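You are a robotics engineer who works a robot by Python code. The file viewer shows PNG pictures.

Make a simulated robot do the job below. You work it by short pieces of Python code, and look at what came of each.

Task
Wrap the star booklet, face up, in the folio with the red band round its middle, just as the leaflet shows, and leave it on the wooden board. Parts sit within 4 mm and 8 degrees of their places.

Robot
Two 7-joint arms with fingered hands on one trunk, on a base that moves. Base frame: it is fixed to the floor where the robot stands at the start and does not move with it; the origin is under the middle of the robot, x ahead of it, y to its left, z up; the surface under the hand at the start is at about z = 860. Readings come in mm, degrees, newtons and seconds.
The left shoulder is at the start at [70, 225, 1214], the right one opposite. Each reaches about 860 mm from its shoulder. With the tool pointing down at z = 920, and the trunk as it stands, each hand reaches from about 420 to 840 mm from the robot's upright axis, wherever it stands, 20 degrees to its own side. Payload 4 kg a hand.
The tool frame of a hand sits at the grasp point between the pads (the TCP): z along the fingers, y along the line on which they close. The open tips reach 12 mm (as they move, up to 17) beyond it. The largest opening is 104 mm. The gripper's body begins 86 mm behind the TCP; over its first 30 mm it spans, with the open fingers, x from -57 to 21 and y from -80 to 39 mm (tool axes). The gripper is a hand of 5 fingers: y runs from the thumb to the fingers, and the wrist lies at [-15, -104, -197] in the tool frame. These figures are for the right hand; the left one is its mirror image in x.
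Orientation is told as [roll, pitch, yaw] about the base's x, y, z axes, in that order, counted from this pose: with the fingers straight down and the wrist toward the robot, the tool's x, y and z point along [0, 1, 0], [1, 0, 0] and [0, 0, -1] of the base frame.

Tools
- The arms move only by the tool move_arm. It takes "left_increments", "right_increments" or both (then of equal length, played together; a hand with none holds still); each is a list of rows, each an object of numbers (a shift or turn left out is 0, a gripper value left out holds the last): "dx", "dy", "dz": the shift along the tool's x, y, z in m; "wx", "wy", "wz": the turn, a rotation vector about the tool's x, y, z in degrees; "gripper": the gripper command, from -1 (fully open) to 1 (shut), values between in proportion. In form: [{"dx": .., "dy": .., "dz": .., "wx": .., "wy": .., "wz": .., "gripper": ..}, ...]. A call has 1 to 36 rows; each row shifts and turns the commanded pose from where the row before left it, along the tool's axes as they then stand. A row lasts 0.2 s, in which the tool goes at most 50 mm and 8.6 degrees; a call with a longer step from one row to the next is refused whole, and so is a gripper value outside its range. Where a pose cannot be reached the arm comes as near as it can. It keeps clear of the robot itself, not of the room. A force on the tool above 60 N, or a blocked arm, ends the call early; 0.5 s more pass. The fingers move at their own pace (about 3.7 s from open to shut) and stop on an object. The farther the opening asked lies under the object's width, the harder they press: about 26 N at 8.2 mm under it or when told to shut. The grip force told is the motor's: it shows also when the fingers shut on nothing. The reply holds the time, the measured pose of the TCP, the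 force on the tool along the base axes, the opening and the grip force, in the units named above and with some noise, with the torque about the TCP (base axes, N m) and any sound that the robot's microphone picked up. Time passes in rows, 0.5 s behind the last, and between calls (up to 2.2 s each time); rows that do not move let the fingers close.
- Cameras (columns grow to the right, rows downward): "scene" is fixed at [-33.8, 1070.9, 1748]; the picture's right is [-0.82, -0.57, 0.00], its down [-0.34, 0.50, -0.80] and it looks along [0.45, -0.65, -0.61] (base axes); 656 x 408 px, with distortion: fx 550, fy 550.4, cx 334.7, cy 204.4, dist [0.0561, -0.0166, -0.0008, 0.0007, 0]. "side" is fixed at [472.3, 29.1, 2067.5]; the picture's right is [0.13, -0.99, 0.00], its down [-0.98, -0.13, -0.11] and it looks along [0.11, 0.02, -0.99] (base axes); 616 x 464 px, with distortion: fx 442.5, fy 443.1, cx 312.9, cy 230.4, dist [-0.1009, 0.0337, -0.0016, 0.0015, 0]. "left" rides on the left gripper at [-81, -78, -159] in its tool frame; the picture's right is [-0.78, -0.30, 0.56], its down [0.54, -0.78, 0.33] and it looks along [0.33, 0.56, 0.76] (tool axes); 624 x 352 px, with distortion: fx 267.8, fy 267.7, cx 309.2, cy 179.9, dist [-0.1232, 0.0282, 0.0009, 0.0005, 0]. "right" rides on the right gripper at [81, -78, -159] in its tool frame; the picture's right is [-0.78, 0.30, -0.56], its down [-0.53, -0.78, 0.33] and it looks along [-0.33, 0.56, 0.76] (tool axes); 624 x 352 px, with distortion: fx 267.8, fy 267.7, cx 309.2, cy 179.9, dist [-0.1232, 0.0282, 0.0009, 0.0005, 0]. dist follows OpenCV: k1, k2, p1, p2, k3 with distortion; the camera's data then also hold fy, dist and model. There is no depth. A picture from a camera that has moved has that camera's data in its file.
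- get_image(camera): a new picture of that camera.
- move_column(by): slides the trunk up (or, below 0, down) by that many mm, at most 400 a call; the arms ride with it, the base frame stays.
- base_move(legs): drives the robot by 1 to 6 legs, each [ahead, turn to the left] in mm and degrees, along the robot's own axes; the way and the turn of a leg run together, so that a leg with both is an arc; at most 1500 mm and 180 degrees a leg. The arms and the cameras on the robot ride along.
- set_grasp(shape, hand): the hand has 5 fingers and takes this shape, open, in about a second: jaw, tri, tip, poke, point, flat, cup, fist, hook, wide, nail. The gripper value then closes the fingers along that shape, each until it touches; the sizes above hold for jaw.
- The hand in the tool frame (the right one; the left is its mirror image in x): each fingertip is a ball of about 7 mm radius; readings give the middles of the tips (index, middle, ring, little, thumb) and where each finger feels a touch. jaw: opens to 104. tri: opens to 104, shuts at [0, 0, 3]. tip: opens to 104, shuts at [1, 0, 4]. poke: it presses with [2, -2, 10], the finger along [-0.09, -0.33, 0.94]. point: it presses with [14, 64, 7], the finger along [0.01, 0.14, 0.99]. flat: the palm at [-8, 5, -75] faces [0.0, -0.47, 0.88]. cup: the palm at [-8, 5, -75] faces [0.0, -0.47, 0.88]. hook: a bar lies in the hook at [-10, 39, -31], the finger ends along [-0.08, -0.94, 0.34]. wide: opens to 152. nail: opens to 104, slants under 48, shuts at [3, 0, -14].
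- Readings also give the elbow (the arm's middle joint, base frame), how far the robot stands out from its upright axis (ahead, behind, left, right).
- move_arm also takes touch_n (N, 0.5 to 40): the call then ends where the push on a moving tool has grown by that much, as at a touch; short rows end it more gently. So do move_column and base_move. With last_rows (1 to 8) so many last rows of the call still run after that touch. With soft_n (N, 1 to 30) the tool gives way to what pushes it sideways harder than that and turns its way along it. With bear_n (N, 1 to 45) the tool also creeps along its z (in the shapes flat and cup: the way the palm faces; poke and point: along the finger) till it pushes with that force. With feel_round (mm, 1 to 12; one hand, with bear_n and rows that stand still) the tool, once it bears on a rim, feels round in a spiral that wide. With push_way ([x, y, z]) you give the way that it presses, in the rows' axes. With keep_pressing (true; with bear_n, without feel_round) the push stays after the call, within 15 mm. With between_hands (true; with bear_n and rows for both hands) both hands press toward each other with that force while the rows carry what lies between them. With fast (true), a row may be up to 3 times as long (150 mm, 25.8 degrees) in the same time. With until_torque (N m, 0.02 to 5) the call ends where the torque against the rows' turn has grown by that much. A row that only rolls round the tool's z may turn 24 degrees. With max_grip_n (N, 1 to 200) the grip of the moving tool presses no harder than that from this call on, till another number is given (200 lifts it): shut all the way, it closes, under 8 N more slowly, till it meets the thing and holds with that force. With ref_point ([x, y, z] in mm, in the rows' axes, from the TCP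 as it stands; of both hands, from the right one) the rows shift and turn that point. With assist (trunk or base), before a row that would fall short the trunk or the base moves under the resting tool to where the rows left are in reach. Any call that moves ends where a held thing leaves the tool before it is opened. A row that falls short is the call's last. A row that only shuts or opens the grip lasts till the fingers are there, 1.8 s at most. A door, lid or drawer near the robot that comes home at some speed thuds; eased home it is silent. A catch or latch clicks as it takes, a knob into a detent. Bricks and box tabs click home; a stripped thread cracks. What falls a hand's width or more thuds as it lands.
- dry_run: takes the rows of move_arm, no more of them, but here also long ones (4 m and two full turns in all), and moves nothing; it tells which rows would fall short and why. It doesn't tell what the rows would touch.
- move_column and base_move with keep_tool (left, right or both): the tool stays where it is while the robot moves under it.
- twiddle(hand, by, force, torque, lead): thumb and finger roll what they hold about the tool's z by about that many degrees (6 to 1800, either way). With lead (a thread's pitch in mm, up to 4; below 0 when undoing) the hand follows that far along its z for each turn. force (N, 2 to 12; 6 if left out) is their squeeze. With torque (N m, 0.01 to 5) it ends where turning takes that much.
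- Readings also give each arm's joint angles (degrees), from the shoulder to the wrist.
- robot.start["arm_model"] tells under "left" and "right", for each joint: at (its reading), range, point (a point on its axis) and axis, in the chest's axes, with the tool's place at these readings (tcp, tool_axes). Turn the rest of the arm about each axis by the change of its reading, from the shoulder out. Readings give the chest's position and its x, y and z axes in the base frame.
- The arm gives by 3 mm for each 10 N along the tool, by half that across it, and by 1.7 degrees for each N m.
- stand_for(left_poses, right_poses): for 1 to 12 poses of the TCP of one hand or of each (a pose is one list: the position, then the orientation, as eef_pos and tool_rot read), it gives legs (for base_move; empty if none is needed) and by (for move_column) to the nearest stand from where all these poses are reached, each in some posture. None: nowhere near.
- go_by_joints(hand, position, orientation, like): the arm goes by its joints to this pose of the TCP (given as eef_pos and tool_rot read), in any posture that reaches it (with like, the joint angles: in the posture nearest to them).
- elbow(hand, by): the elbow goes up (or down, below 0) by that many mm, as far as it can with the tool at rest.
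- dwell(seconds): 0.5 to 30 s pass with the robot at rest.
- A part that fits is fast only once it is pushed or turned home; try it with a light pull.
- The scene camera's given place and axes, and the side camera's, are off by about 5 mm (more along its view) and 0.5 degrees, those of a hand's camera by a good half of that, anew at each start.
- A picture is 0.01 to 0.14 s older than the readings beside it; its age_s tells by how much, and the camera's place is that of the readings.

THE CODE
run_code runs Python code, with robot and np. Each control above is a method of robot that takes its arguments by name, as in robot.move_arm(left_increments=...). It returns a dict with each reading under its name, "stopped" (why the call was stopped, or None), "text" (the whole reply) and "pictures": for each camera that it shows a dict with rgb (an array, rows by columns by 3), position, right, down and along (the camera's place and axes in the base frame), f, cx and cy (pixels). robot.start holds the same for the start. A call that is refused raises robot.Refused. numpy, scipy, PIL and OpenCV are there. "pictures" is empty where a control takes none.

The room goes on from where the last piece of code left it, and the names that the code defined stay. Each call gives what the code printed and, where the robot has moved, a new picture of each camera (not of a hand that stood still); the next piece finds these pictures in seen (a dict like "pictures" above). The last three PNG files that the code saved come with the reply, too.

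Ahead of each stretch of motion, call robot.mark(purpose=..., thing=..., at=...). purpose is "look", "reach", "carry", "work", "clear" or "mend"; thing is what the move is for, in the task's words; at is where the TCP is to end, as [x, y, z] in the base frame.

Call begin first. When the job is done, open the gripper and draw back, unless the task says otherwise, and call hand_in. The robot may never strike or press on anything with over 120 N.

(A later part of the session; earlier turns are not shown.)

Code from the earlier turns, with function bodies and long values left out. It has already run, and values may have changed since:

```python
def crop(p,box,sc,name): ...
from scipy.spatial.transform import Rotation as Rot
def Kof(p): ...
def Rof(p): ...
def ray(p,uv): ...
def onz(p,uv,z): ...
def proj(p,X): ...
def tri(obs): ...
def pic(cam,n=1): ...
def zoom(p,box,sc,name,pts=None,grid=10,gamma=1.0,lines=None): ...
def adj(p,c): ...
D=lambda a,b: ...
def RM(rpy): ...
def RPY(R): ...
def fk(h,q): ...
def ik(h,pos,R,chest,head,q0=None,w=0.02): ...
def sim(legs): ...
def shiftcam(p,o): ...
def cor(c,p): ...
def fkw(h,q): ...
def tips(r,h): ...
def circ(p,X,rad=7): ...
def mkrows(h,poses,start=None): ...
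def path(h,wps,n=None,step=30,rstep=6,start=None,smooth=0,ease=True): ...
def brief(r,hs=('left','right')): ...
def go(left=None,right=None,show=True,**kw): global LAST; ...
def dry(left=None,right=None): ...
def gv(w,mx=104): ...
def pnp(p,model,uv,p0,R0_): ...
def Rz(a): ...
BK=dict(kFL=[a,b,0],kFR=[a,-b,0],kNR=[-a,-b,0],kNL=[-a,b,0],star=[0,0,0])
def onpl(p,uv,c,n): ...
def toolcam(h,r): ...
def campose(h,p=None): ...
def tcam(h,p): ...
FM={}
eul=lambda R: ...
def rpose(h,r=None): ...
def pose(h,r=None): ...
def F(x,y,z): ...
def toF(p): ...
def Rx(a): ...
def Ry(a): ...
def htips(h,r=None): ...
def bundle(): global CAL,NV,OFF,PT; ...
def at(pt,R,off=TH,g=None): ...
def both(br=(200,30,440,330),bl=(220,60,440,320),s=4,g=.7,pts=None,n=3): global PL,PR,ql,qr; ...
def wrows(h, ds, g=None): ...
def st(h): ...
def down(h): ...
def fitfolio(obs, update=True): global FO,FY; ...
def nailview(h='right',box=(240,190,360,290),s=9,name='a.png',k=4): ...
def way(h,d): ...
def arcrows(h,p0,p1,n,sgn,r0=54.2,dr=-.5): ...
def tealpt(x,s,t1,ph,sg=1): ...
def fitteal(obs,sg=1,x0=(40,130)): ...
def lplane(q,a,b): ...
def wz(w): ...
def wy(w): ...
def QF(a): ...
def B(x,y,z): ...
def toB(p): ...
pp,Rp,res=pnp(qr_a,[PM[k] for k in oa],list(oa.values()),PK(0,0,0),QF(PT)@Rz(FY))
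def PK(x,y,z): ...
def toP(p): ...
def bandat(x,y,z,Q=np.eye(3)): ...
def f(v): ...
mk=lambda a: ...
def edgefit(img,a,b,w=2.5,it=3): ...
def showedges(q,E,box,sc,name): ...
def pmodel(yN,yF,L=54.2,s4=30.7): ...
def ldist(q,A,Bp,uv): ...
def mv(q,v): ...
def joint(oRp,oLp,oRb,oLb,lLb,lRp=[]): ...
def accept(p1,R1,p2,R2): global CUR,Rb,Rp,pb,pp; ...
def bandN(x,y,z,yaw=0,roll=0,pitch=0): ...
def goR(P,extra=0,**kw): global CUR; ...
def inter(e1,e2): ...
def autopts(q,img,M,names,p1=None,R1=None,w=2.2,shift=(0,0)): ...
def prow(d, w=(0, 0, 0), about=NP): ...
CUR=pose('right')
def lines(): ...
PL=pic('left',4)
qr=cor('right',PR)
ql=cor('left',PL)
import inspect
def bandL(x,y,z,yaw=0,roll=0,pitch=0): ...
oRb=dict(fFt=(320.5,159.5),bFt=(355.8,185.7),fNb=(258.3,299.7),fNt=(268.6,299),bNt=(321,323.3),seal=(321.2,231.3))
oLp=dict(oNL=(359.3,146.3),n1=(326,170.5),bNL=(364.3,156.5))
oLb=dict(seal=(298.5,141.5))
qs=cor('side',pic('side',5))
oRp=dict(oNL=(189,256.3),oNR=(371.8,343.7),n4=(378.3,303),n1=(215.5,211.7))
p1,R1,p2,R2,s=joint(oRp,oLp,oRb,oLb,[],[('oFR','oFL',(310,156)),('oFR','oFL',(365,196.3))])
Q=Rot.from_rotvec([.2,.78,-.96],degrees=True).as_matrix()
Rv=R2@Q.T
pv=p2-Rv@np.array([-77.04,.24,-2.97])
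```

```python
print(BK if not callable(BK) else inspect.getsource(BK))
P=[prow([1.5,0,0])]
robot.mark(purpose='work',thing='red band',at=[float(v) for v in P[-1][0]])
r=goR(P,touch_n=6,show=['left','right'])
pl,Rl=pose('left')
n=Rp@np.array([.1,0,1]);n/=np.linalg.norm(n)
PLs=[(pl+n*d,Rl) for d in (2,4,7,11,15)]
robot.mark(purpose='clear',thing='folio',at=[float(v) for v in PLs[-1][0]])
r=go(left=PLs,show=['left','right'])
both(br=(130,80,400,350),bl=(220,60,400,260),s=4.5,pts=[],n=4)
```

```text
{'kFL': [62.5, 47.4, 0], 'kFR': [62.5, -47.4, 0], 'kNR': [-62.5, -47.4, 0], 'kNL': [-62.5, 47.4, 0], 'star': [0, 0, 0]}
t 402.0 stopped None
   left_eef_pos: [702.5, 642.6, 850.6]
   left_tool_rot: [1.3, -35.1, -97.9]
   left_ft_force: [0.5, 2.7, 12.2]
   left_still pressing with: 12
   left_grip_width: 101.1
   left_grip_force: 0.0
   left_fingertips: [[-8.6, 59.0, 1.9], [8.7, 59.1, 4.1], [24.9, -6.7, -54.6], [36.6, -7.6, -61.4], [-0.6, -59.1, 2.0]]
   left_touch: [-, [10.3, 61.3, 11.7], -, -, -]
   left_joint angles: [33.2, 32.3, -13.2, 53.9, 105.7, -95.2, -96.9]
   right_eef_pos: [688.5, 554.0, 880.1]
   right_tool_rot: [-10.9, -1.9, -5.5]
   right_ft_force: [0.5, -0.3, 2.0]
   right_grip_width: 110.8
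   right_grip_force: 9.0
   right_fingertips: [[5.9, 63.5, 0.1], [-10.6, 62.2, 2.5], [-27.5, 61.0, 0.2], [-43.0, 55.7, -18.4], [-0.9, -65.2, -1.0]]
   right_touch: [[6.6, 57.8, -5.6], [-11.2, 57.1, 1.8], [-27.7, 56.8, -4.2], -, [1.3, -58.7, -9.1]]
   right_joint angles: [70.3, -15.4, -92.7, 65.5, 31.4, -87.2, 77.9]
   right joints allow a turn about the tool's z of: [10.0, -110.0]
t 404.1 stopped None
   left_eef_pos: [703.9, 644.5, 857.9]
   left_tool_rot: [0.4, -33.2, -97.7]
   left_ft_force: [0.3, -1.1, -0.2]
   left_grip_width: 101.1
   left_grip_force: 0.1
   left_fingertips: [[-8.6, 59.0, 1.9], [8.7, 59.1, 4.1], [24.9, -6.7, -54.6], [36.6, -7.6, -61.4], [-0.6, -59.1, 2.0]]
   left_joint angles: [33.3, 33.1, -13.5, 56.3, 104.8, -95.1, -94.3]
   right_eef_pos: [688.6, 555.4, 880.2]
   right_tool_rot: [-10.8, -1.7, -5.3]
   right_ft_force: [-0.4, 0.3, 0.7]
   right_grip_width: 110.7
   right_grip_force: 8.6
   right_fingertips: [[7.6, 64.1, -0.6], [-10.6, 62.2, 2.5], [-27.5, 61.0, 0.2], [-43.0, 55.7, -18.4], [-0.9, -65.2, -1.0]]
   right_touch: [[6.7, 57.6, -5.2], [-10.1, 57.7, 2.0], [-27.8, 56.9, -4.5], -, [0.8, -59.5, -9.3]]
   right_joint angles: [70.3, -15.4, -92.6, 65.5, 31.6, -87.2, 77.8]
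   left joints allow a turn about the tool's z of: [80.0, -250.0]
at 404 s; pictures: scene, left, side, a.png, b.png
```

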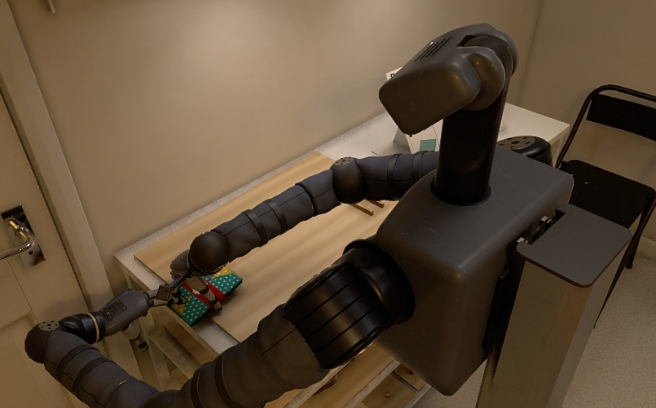

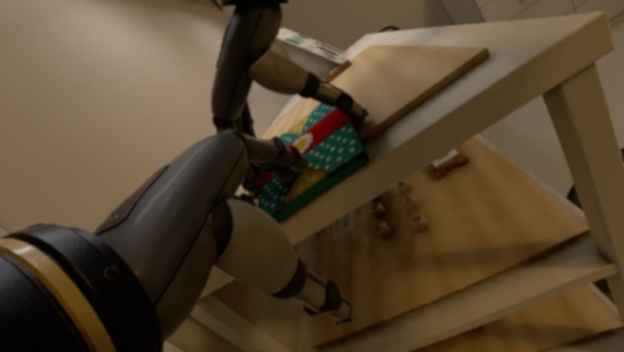

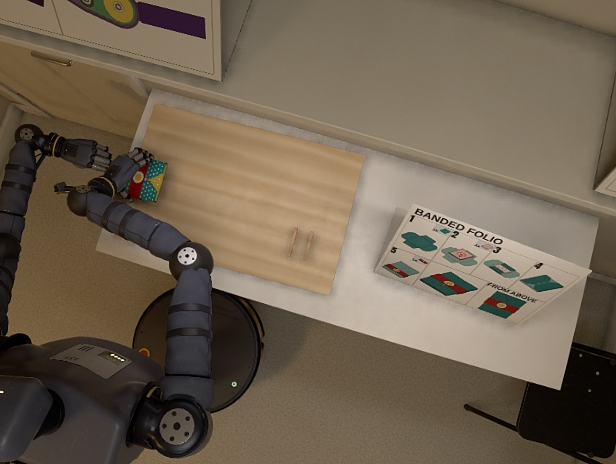

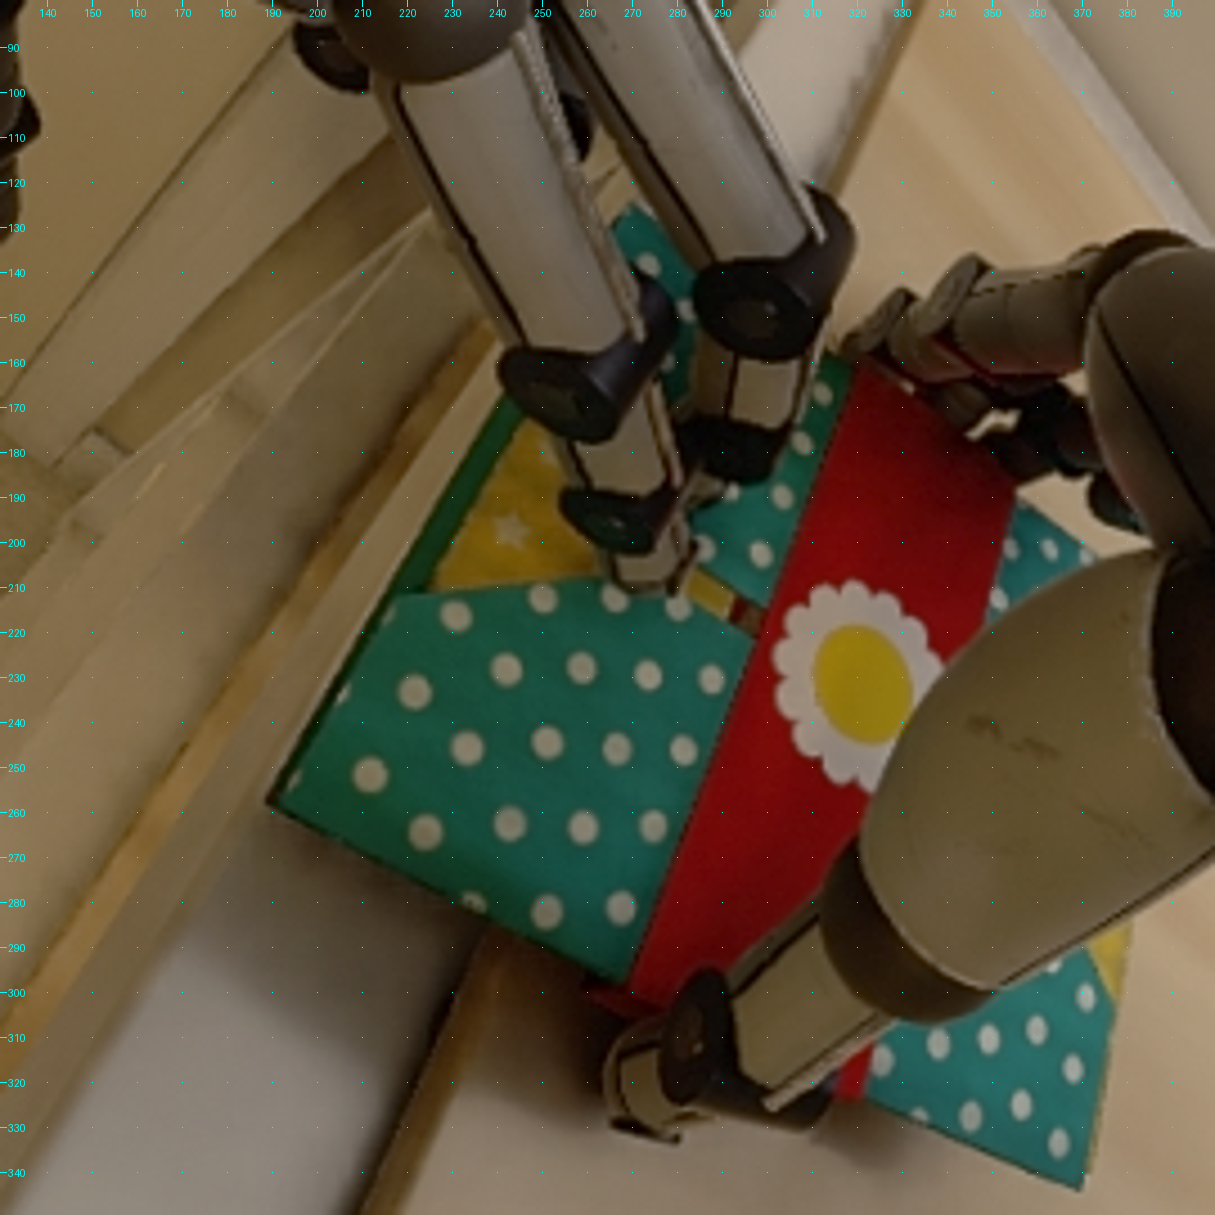

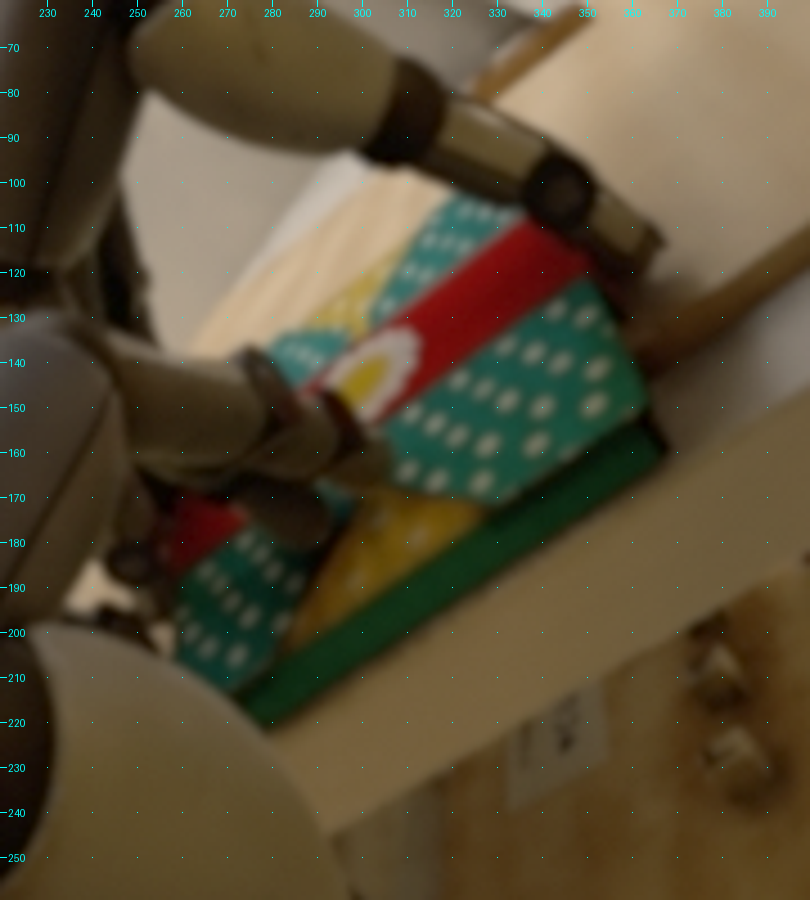

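```python
oRb=dict(fFt=(321,159.8),bFt=(356,186),fNb=(259.3,299.7),fNt=(269.3,299.3),bNt=(321.7,323.5),seal=(321.5,231.5))
oRp=dict(oNL=(191.2,258),oNR=(370,343.9),n4=(377.2,303.5),n1=(217.8,212),oFL=(269.7,124.5))
oLp=dict(oNL=(364.3,149),n1=(330.5,172),bNL=(368.8,159))
oLb=dict(seal=(301,144))
p1,R1,p2,R2,s=joint(oRp,oLp,oRb,oLb,[],[('oFR','oFL',(314,158)),('oFR','oFL',(365,197))])
accept(p1,R1,p2,R2)
print(Rot.from_matrix(Rp).as_euler('xyz',degrees=True))
T=[np.array(t) for t in htips('left')]
for t in T: print('left tip',toP(t))
for t in htips('right'): print('right tip',toP(t))
for t in [(753,569,869),(585,588.5,869)]: print('board edge',toP(t))
print('edge seen',toP(onpl(qr,(237,287),PK(0,0,-8),Rp[:,2])),toP(onpl(qr,(244,290),PK(0,0,-1),Rp[:,2])))
zoom(qr,(200,140,340,260),8,'a.png',gamma=.6,pts=T[:2]);zoom(ql,(250,120,375,225),8,'b.png',gamma=.6,pts=T[:2])
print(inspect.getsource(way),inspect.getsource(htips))
print([ (j['range']) for j in robot.start['arm_model']['left']['joints']] if 'joints' in robot.start['arm_model']['left'] else robot.start['arm_model']['left'].keys())
```

```text
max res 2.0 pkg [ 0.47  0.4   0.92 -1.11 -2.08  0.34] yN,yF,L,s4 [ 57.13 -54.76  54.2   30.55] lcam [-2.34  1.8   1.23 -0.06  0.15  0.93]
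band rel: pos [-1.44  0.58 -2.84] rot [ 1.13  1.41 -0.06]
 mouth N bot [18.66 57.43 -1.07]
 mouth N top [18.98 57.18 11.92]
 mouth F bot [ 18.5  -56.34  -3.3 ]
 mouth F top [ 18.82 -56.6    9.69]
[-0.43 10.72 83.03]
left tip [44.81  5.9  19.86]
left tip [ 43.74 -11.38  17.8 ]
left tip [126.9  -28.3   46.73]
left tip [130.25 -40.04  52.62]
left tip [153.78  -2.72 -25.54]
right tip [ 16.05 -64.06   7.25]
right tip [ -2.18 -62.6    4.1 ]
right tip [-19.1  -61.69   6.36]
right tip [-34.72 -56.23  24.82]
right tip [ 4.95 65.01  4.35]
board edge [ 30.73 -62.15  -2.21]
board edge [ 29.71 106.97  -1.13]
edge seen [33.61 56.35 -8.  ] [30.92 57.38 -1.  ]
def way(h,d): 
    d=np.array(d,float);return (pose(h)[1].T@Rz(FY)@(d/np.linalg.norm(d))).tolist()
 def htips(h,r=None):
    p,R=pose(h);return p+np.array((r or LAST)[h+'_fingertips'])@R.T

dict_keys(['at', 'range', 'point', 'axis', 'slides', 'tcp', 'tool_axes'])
at 404 s; pictures: a.png, b.png
```

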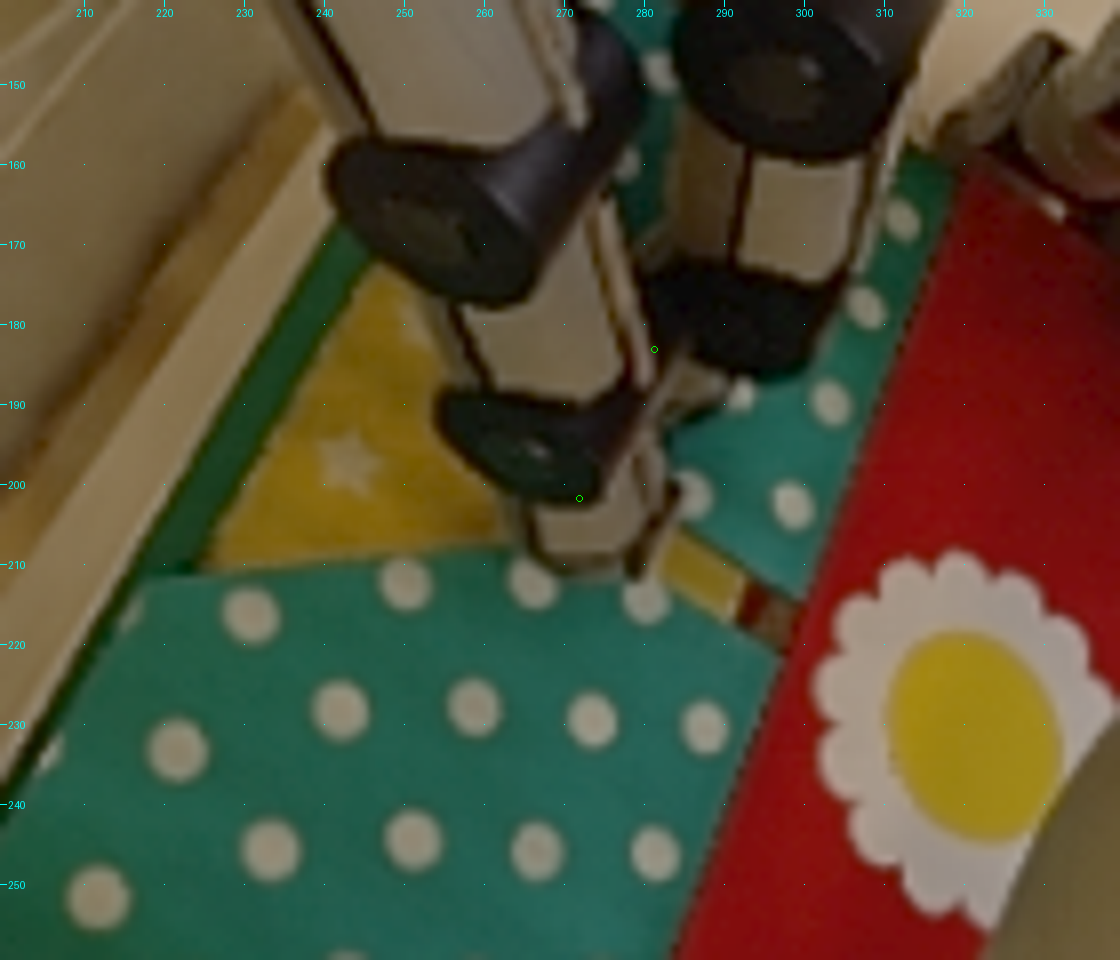

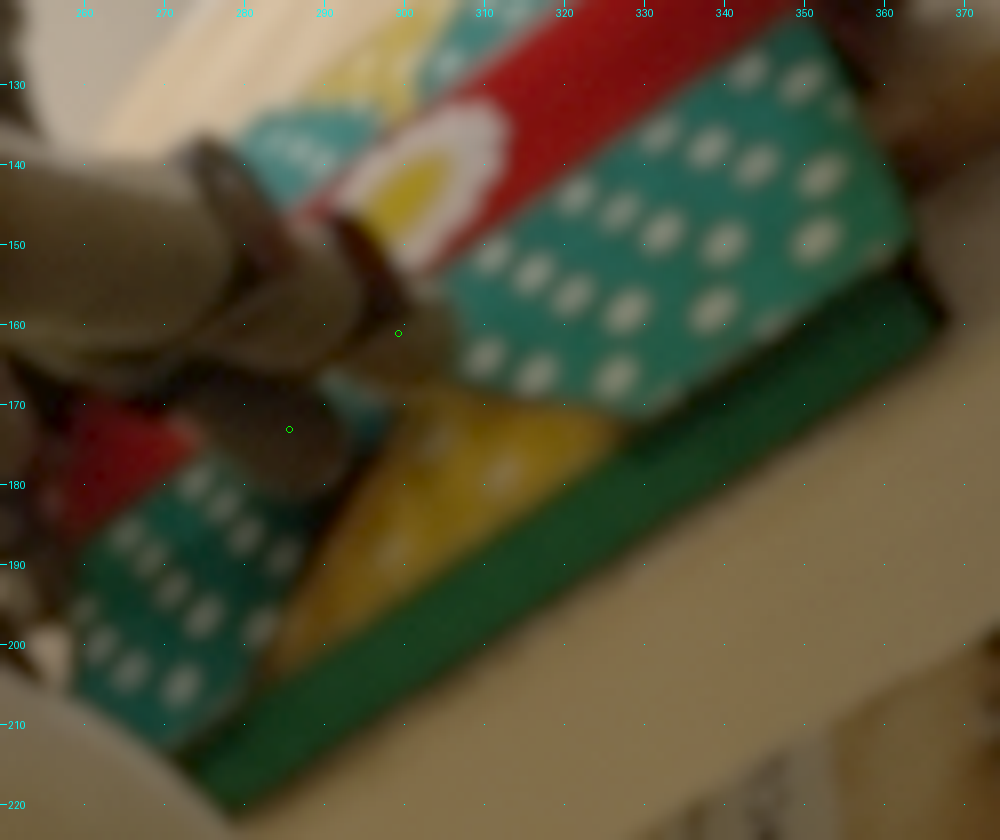

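```python
piv=PK(31,0,-1);Qw=Rot.from_rotvec(Rp[:,1]*np.radians(-3.5)).as_matrix()
PRs=[]
for s in np.arange(1,6)/5:
    Q=Rot.from_rotvec(Rp[:,1]*np.radians(-3.5*s)).as_matrix();PRs.append((piv+Q@(CUR[0]-piv)+np.array([0,0,.5*s]),Q@CUR[1]))
pl,Rl=campose('left',PL);tm=np.array([0,59,3.]);t0=pl+Rl@tm
pp2=piv+Qw@(pp-piv);Rp2=Qw@Rp
t1=pp2+Rp2@np.array([58.5,.8,20])
PLs=[]
for s in np.arange(1,6)/5:
    R=Rot.from_rotvec(Rp@np.radians(np.array([-3.5,6,0])*s)).as_matrix()@Rl
    t=t0+(t1-t0)*s+np.array([0,0,3*np.sin(np.pi*s)]);PLs.append((t-R@tm,R))
rl=mkrows('left',PLs,start=(pl,Rl));rr=mkrows('right',PRs,start=CUR)
d=robot.dry_run(left_increments=rl,right_increments=rr)['text'];print(d[:300])
if d.startswith('every row'):
    robot.mark(purpose='reach',thing='folio',at=[float(v) for v in PLs[-1][0]])
    r=go(left=rl,right=rr);CUR=PRs[-1];pp,Rp=pp2,Rp2
    DN=(pose('left')[1].T@(-Rp[:,2])).tolist()
    r=go(left=[{'dx':0.}]*7,bear_n=4.5,push_way=DN,keep_pressing=True,show=['left','right'])
    both(br=(170,110,400,350),bl=(230,90,400,240),s=5,pts=[],n=4,g=.6)
```

```text
every row is in reach
left fingertips at the last pose, as now bent (base frame): [[685.0, 609.0, 888.0], [702.0, 606.0, 888.0], [728.0, 692.0, 893.0], [740.0, 695.0, 898.0], [709.0, 698.0, 814.0]]
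right fingertips at the last pose, as now bent (base frame): [[753.0, 556.0, 880.0], [749.0, 538.0, 88
t 405.4 stopped None
   left_eef_pos: [701.8, 653.8, 853.5]
   left_tool_rot: [5.1, -39.2, -99.8]
   left_ft_force: [0.4, 0.4, -0.8]
   left_grip_width: 101.2
   left_grip_force: 0.0
   left_fingertips: [[-8.6, 59.0, 1.9], [8.7, 59.1, 4.1], [24.9, -6.7, -54.6], [36.6, -7.6, -61.4], [-0.6, -59.1, 2.0]]
   left_joint angles: [32.1, 32.4, -10.3, 51.7, 108.4, -97.3, -101.6]
   right_eef_pos: [689.6, 554.3, 879.7]
   right_tool_rot: [-7.5, -1.7, -5.5]
   right_ft_force: [-0.7, -1.0, 2.9]
   right_grip_width: 109.9
   right_grip_force: 8.8
   right_fingertips: [[5.9, 64.9, -0.2], [-10.6, 62.2, 2.5], [-28.2, 60.6, 0.1], [-43.0, 55.7, -18.4], [1.1, -65.5, -0.8]]
   right_touch: [[6.5, 57.1, -4.9], [-11.5, 57.6, 1.9], [-28.0, 56.8, -4.0], -, [0.4, -58.5, -9.4]]
   right_joint angles: [69.6, -13.2, -91.5, 68.2, 31.0, -85.4, 79.5]
   left joints allow a turn about the tool's z of: [70.0, -250.0]
   right joints allow a turn about the tool's z of: [10.0, -110.0]
t 407.3 stopped None
   left_eef_pos: [701.6, 651.4, 843.1]
   left_tool_rot: [5.1, -39.5, -99.9]
   left_ft_force: [-0.2, 0.3, 2.1]
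   left_mean force: [0.12, 0.57, 0.95]
   left_still pressing with: 4.5
   left_grip_width: 104.0
   left_grip_force: 0.0
   left_fingertips: [[-9.3, 58.6, 3.2], [9.0, 59.4, 3.6], [24.9, -6.7, -54.6], [36.6, -7.6, -61.4], [-0.6, -59.1, 2.0]]
   left_touch: [[-10.2, 57.6, 7.6], [11.1, 62.3, 10.7], -, -, -]
   left_joint angles: [32.5, 31.6, -10.6, 49.3, 107.9, -97.4, -103.6]
   right_eef_pos: [689.5, 554.4, 879.6]
   right_tool_rot: [-7.5, -1.7, -5.6]
   right_ft_force: [0.6, 0.2, 3.1]
   right_mean force: [-0.48, -0.08, 2.92]
   right_grip_width: 110.5
   right_grip_force: 9.1
   right_fingertips: [[6.0, 63.8, 0.6], [-10.6, 62.2, 2.5], [-27.2, 61.6, -0.3], [-43.0, 55.7, -18.4], [0.0, -65.0, -1.3]]
   right_touch: [[7.3, 57.8, -5.0], [-11.2, 57.4, 2.1], [-26.9, 56.8, -4.5], -, [0.4, -58.5, -9.2]]
   right_joint angles: [69.6, -13.2, -91.5, 68.1, 31.0, -85.5, 79.6]
   left joints allow a turn about the tool's z of: [70.0, -260.0]
at 407 s; pictures: scene, right, left, side, a.png, b.png
```

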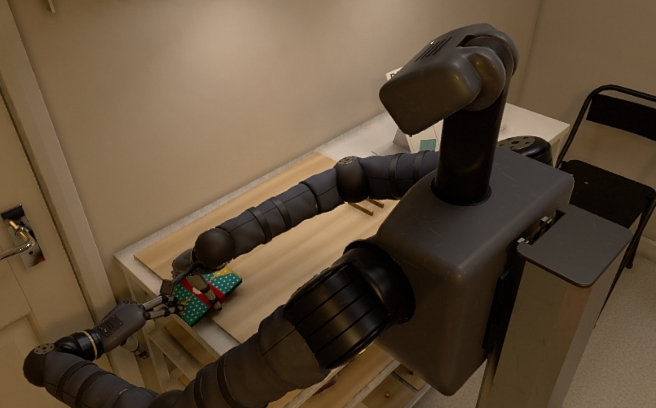

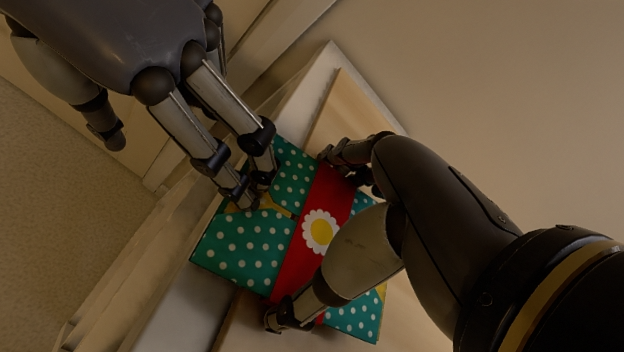

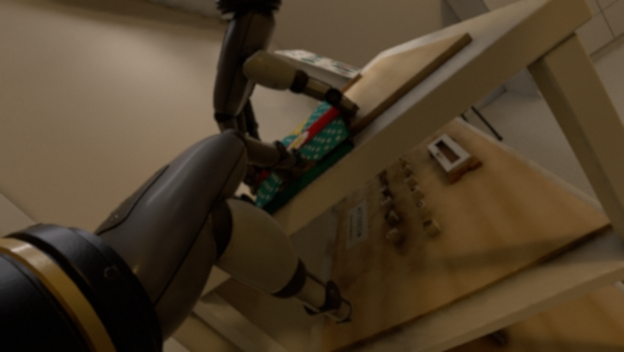

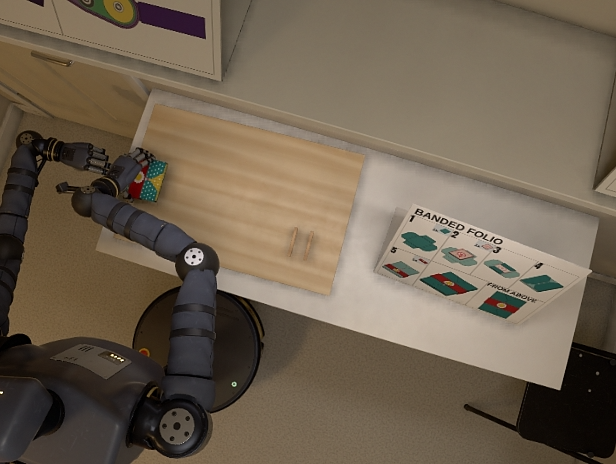

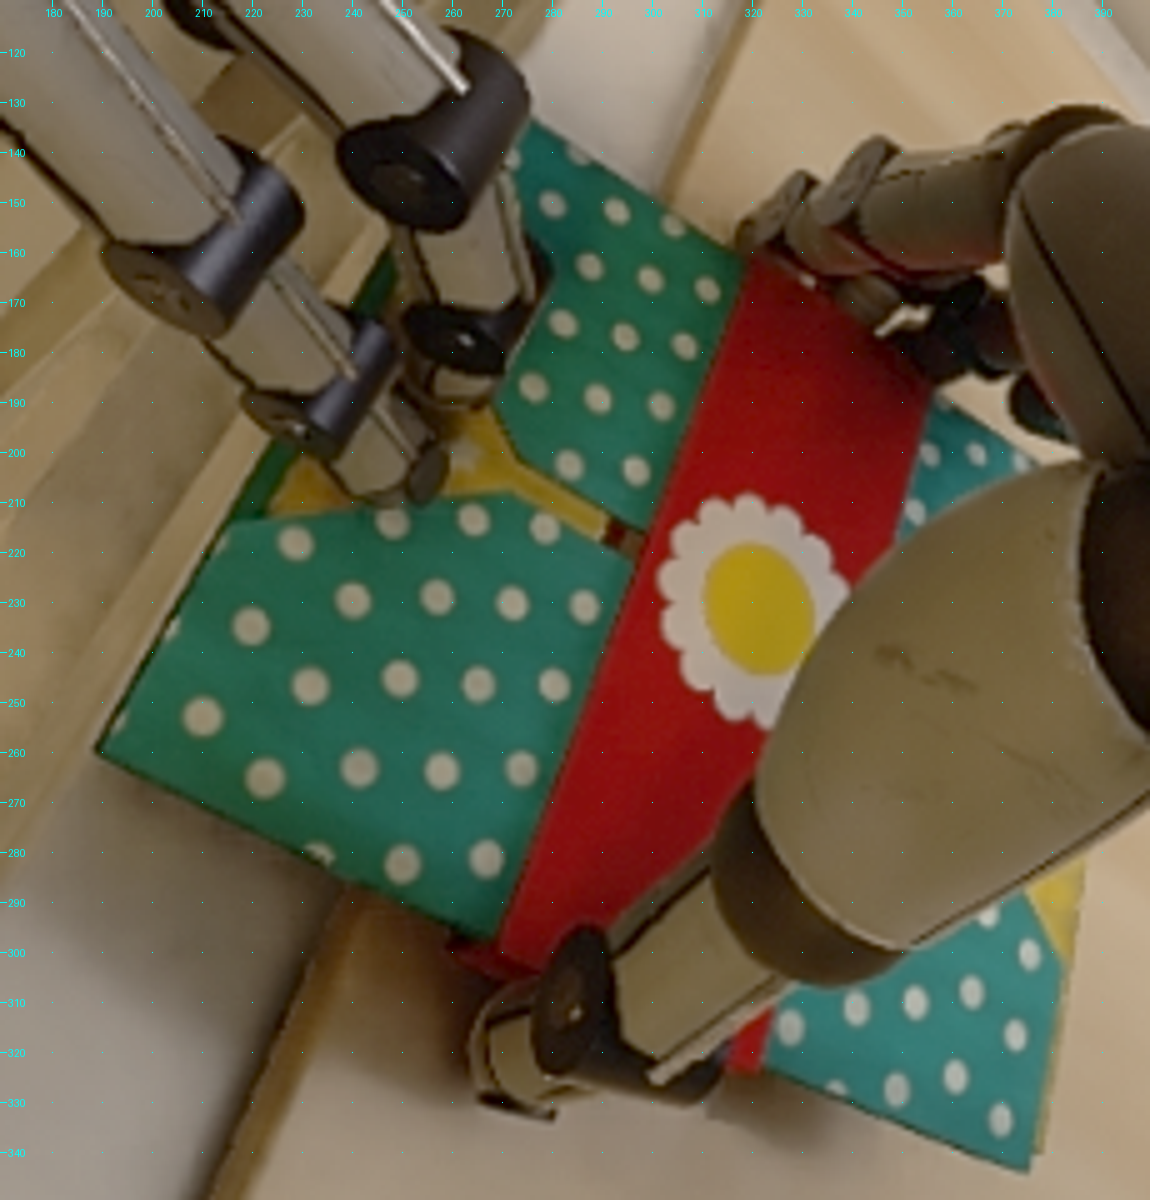

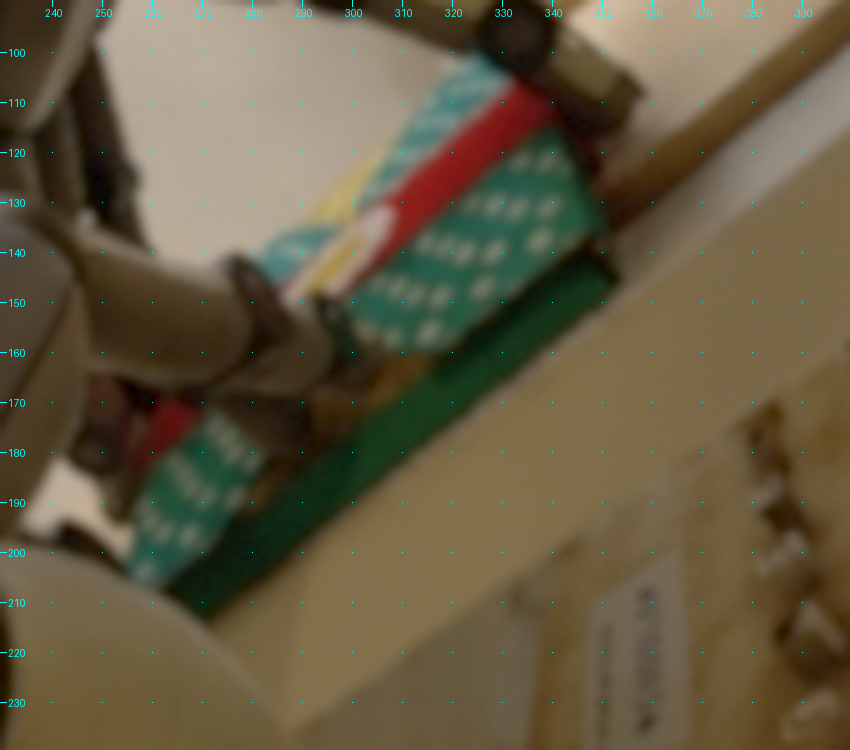

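```python
pl,Rl=pose('left');dx=Rl.T@(Rp@np.array([1,0,-.05]))
row=lambda v:dict(dx=float(v[0]/1000),dy=float(v[1]/1000),dz=float(v[2]/1000))
robot.mark(purpose='work',thing='folio',at=[float(v) for v in pl+Rp[:,0]*5.5])
r=go(left=[{'dx':0.}]*2+[row(dx*1.1)]*5,bear_n=4.5,push_way=DN,keep_pressing=True,show=['left','right'])
both(br=(170,110,400,350),bl=(230,90,400,240),s=5,pts=[],n=4,g=.6)
```

```text
t 409.2 stopped None
   left_eef_pos: [702.8, 655.6, 842.7]
   left_tool_rot: [5.1, -39.6, -99.9]
   left_ft_force: [0.0, -0.4, 2.2]
   left_still pressing with: 4.5
   left_grip_width: 102.1
   left_grip_force: 0.0
   left_fingertips: [[-8.3, 59.2, 3.2], [8.6, 58.9, 4.4], [24.9, -6.7, -54.6], [36.6, -7.6, -61.4], [-0.6, -59.1, 2.0]]
   left_touch: [[-7.1, 56.5, 8.0], [7.2, 57.9, 10.2], -, -, -]
   left_joint angles: [33.1, 31.7, -10.6, 47.7, 107.9, -98.1, -104.6]
   right_eef_pos: [689.2, 554.5, 880.1]
   right_tool_rot: [-7.5, -1.8, -5.6]
   right_ft_force: [0.3, -0.1, 1.9]
   right_grip_width: 110.5
   right_grip_force: 8.8
   right_fingertips: [[6.0, 63.8, 0.6], [-10.6, 62.2, 2.5], [-27.7, 61.0, 0.0], [-43.0, 55.7, -18.4], [0.8, -65.4, -0.8]]
   right_touch: [[6.3, 57.5, -4.5], [-10.5, 56.5, 1.6], [-28.2, 57.7, -5.1], -, [0.8, -59.8, -8.8]]
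   right_joint angles: [69.7, -13.3, -91.5, 68.1, 30.9, -85.5, 79.5]
   left joints allow a turn about the tool's z of: [70.0, -260.0]
at 409 s; pictures: scene, left, side, a.png, b.png
```

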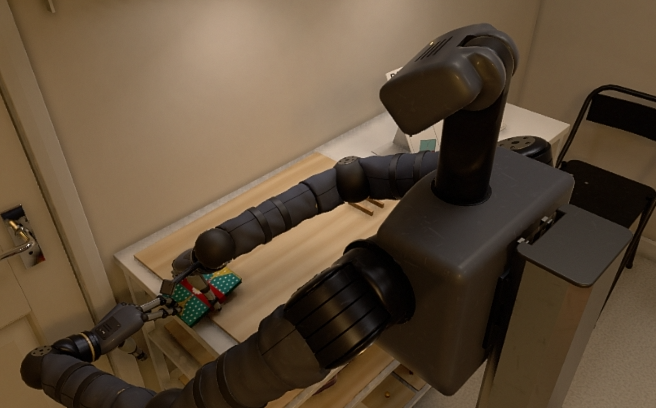

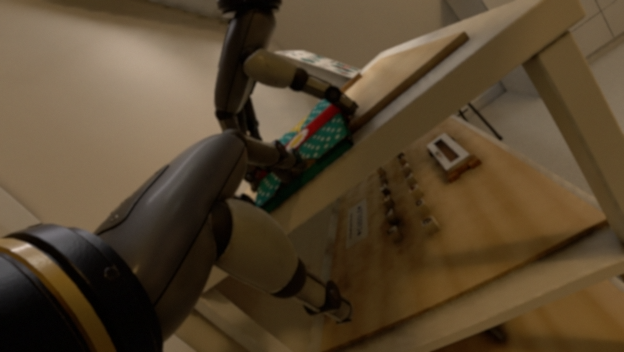

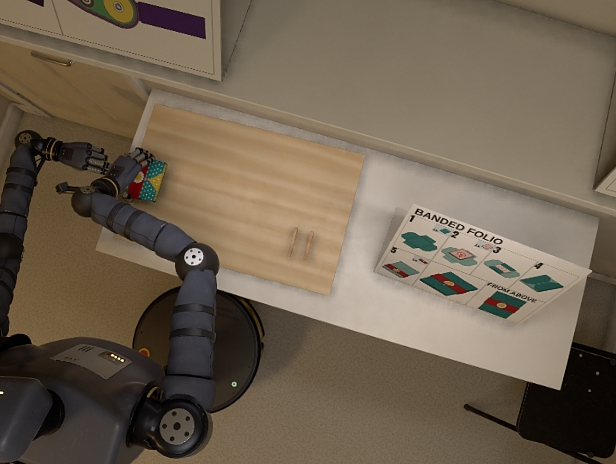

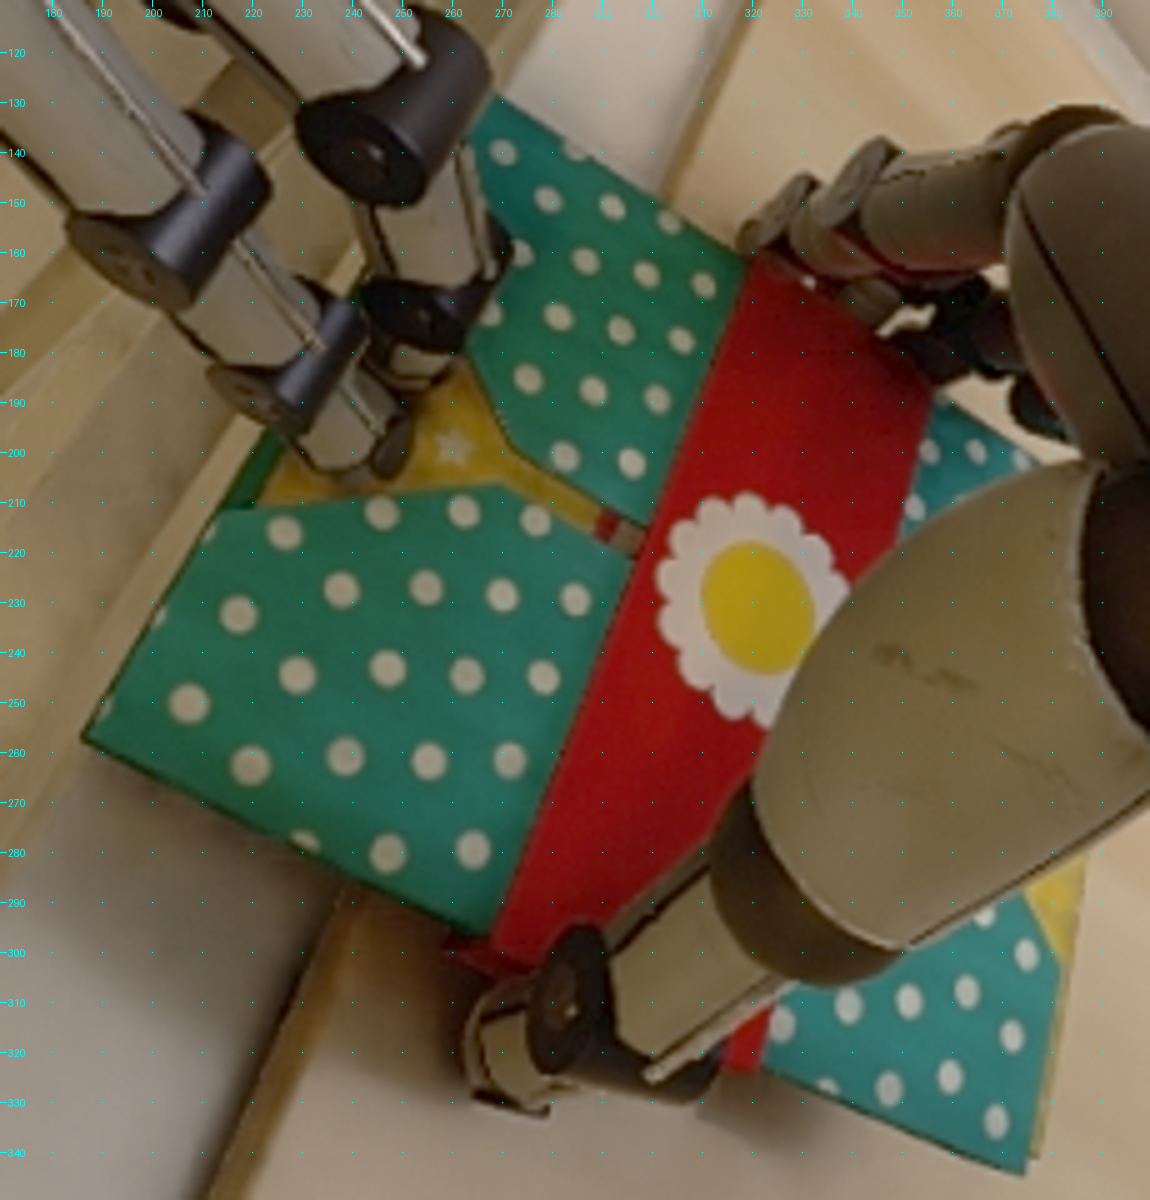

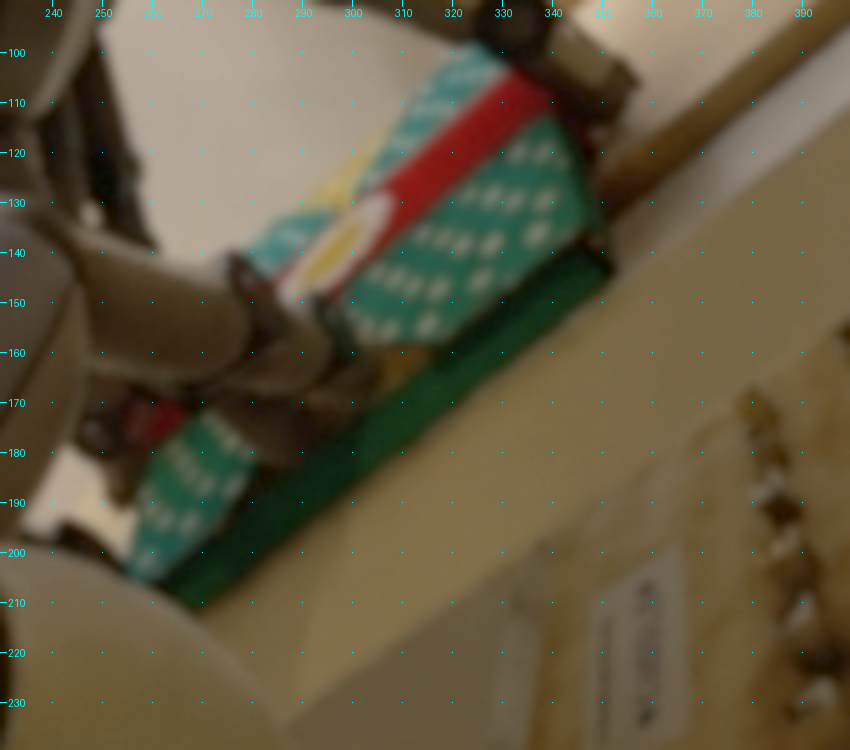

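```python
_pm=pmodel
def pmodel(yN,yF,L=54.2,s4=30.7):
    M=_pm(yN,yF,L,s4);M['n2']=(40,yN-L,9.7);M['f2']=(40,yF+L,9.7);return M
PR=pic('right',6);qr=cor('right',PR)
zoom(qr,(178,120,308,270),8,'a.png',gamma=.6);zoom(qr,(250,270,395,352),8,'b.png',gamma=.6);zoom(qr,(295,150,365,260),8,'c.png',gamma=.6)
```

```text
at 409 s; pictures: a.png, b.png, c.png
```

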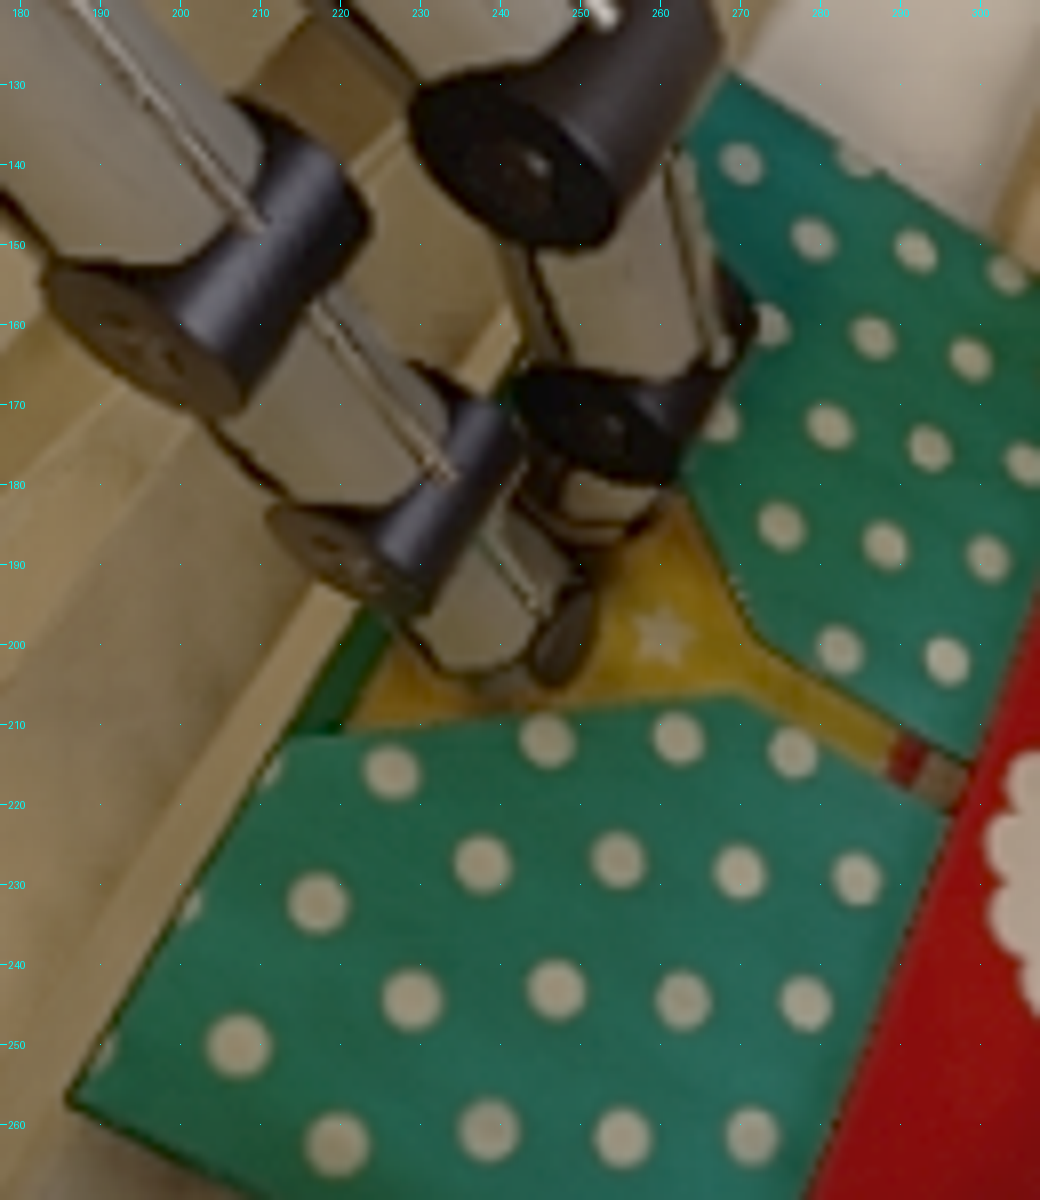

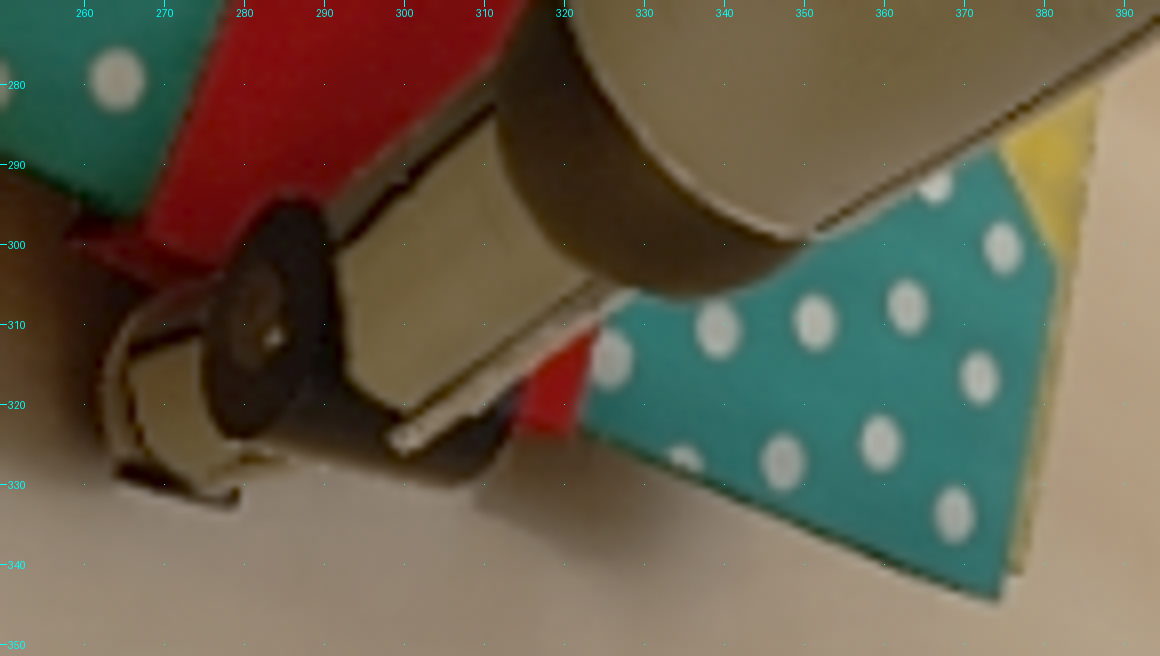

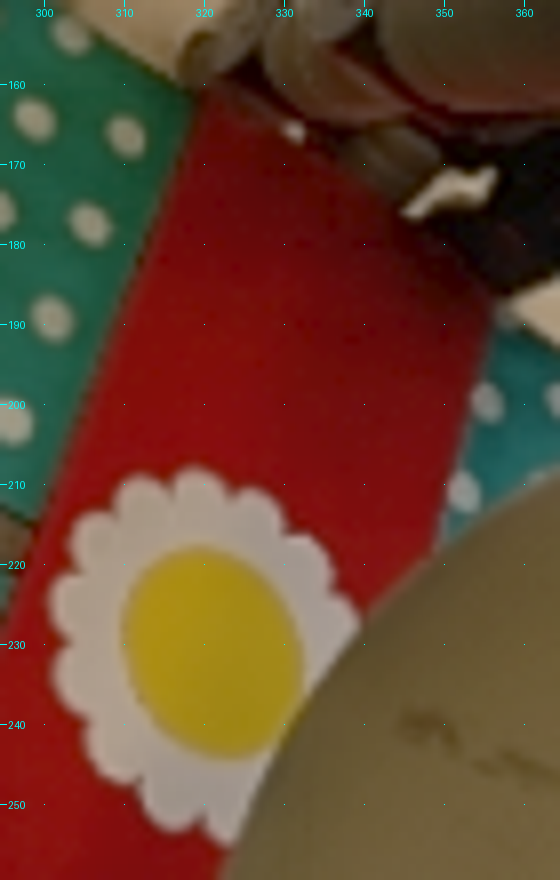

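```python
oRb=dict(fFt=(320.5,159.7),bFt=(356.3,186.3),fNb=(257.7,299.3),fNt=(267.3,298.5),bNt=(321,324),seal=(321,231))
oRp=dict(oNL=(186.8,256.5),oNR=(374.3,344.5),n4=(381.5,302),n1=(213,211.6),oFL=(268.3,128),n2=(269.3,205.9),f2=(272.5,199))
oLp=dict(oNL=(347.3,135.5),n1=(317.5,158.5),bNL=(353,143.5))
oLb=dict(seal=(296.5,140))
p1,R1,p2,R2,s=joint(oRp,oLp,oRb,oLb,[],[('oFR','oFL',(311,156.3))])
print(s.fun.round(1));print(Rot.from_matrix(R1).as_euler('xyz',degrees=True),Rot.from_matrix(R2).as_euler('xyz',degrees=True),p1,p2)
print('seal in pkg',(p2+R2@[0,0,15.3]-p1)@R1,'centre',(p2+R2@[0,0,7.65]-p1)@R1)
for nm,uv,z in [('yel L',(220,210.5),9.5),('base L',(215,206),-.7),('yel R',(387,283),9.5),('yel R2',(377.5,340.5),9.5),('yel L tip',(288.5,213),9),('ring in',(292.5,215.5),8.3)]:
    print(nm,(onpl(qr,uv,p1+R1@[0,0,z],R1[:,2])-p1)@R1)
for t in htips('left'): print('left tip',(t-p1)@R1)
for t in htips('right'): print('right tip',(t-p1)@R1,t[2])
```

```text
max res 3.0 pkg [ 0.55  0.26 -0.88  1.02  5.55 -0.94] yN,yF,L,s4 [ 56.28 -58.94  54.56  30.96] lcam [ 0.83  4.57 -2.75 -0.05 -0.27 -0.06]
band rel: pos [-0.85  0.26 -1.37] rot [ 0.48 -2.65  0.12]
 mouth N bot [18.95 57.19  1.17]
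 mouth N top [18.35 57.08 14.16]
 mouth F bot [ 19.21 -56.61   0.22]
 mouth F top [ 18.61 -56.72  13.21]
[ 1.3 -1.4  1.   1.5 -0.7  0.8  2.3  0.6 -2.7 -3.  -0.9  0.9 -0.6  1.  -2.3 -2.4  0.6  0.9  2.3  2.8  0.5  1.3 -0.2 -1.2 -0.5  0.8  0.7 -0.5 -0.5 -1.  -0.4
  0.7 -0.5 -1.  -0.6  0.3  1.8 -1.1 -0.1 -0.5 -0.1  0.4  0.3]
[ 0.43 12.78 82.1 ] [ 0.93 10.13 82.19] [688.19 546.8  873.69] [687.76 545.72 872.54]
seal in pkg [-1.56  0.13 13.91] centre [-1.2   0.2   6.27]
yel L [67.19 22.23  9.5 ]
base L [71.3  16.89 -0.7 ]
yel R [-73.4    8.21   9.5 ]
yel R2 [-72.99  52.29   9.5 ]
yel L tip [24.86 -2.06  9.  ]
ring in [21.15 -2.37  8.3 ]
left tip [60.53 11.13 18.1 ]
left tip [60.39 -5.82 18.22]
left tip [145.72 -19.61  42.28]
left tip [149.69 -30.8   48.83]
left tip [166.62   0.19 -33.68]
right tip [ 14.46 -64.24   9.51] 879.2968733886906
right tip [ -1.93 -63.3    5.99] 879.4886075708137
right tip [-19.22 -62.59   6.81] 884.1183320749336
right tip [-36.36 -57.05  23.42] 904.1536783938866
right tip [ 5.2  64.64  4.49] 877.3870950882757
at 409 s; pictures: none, as the robot has not moved
```

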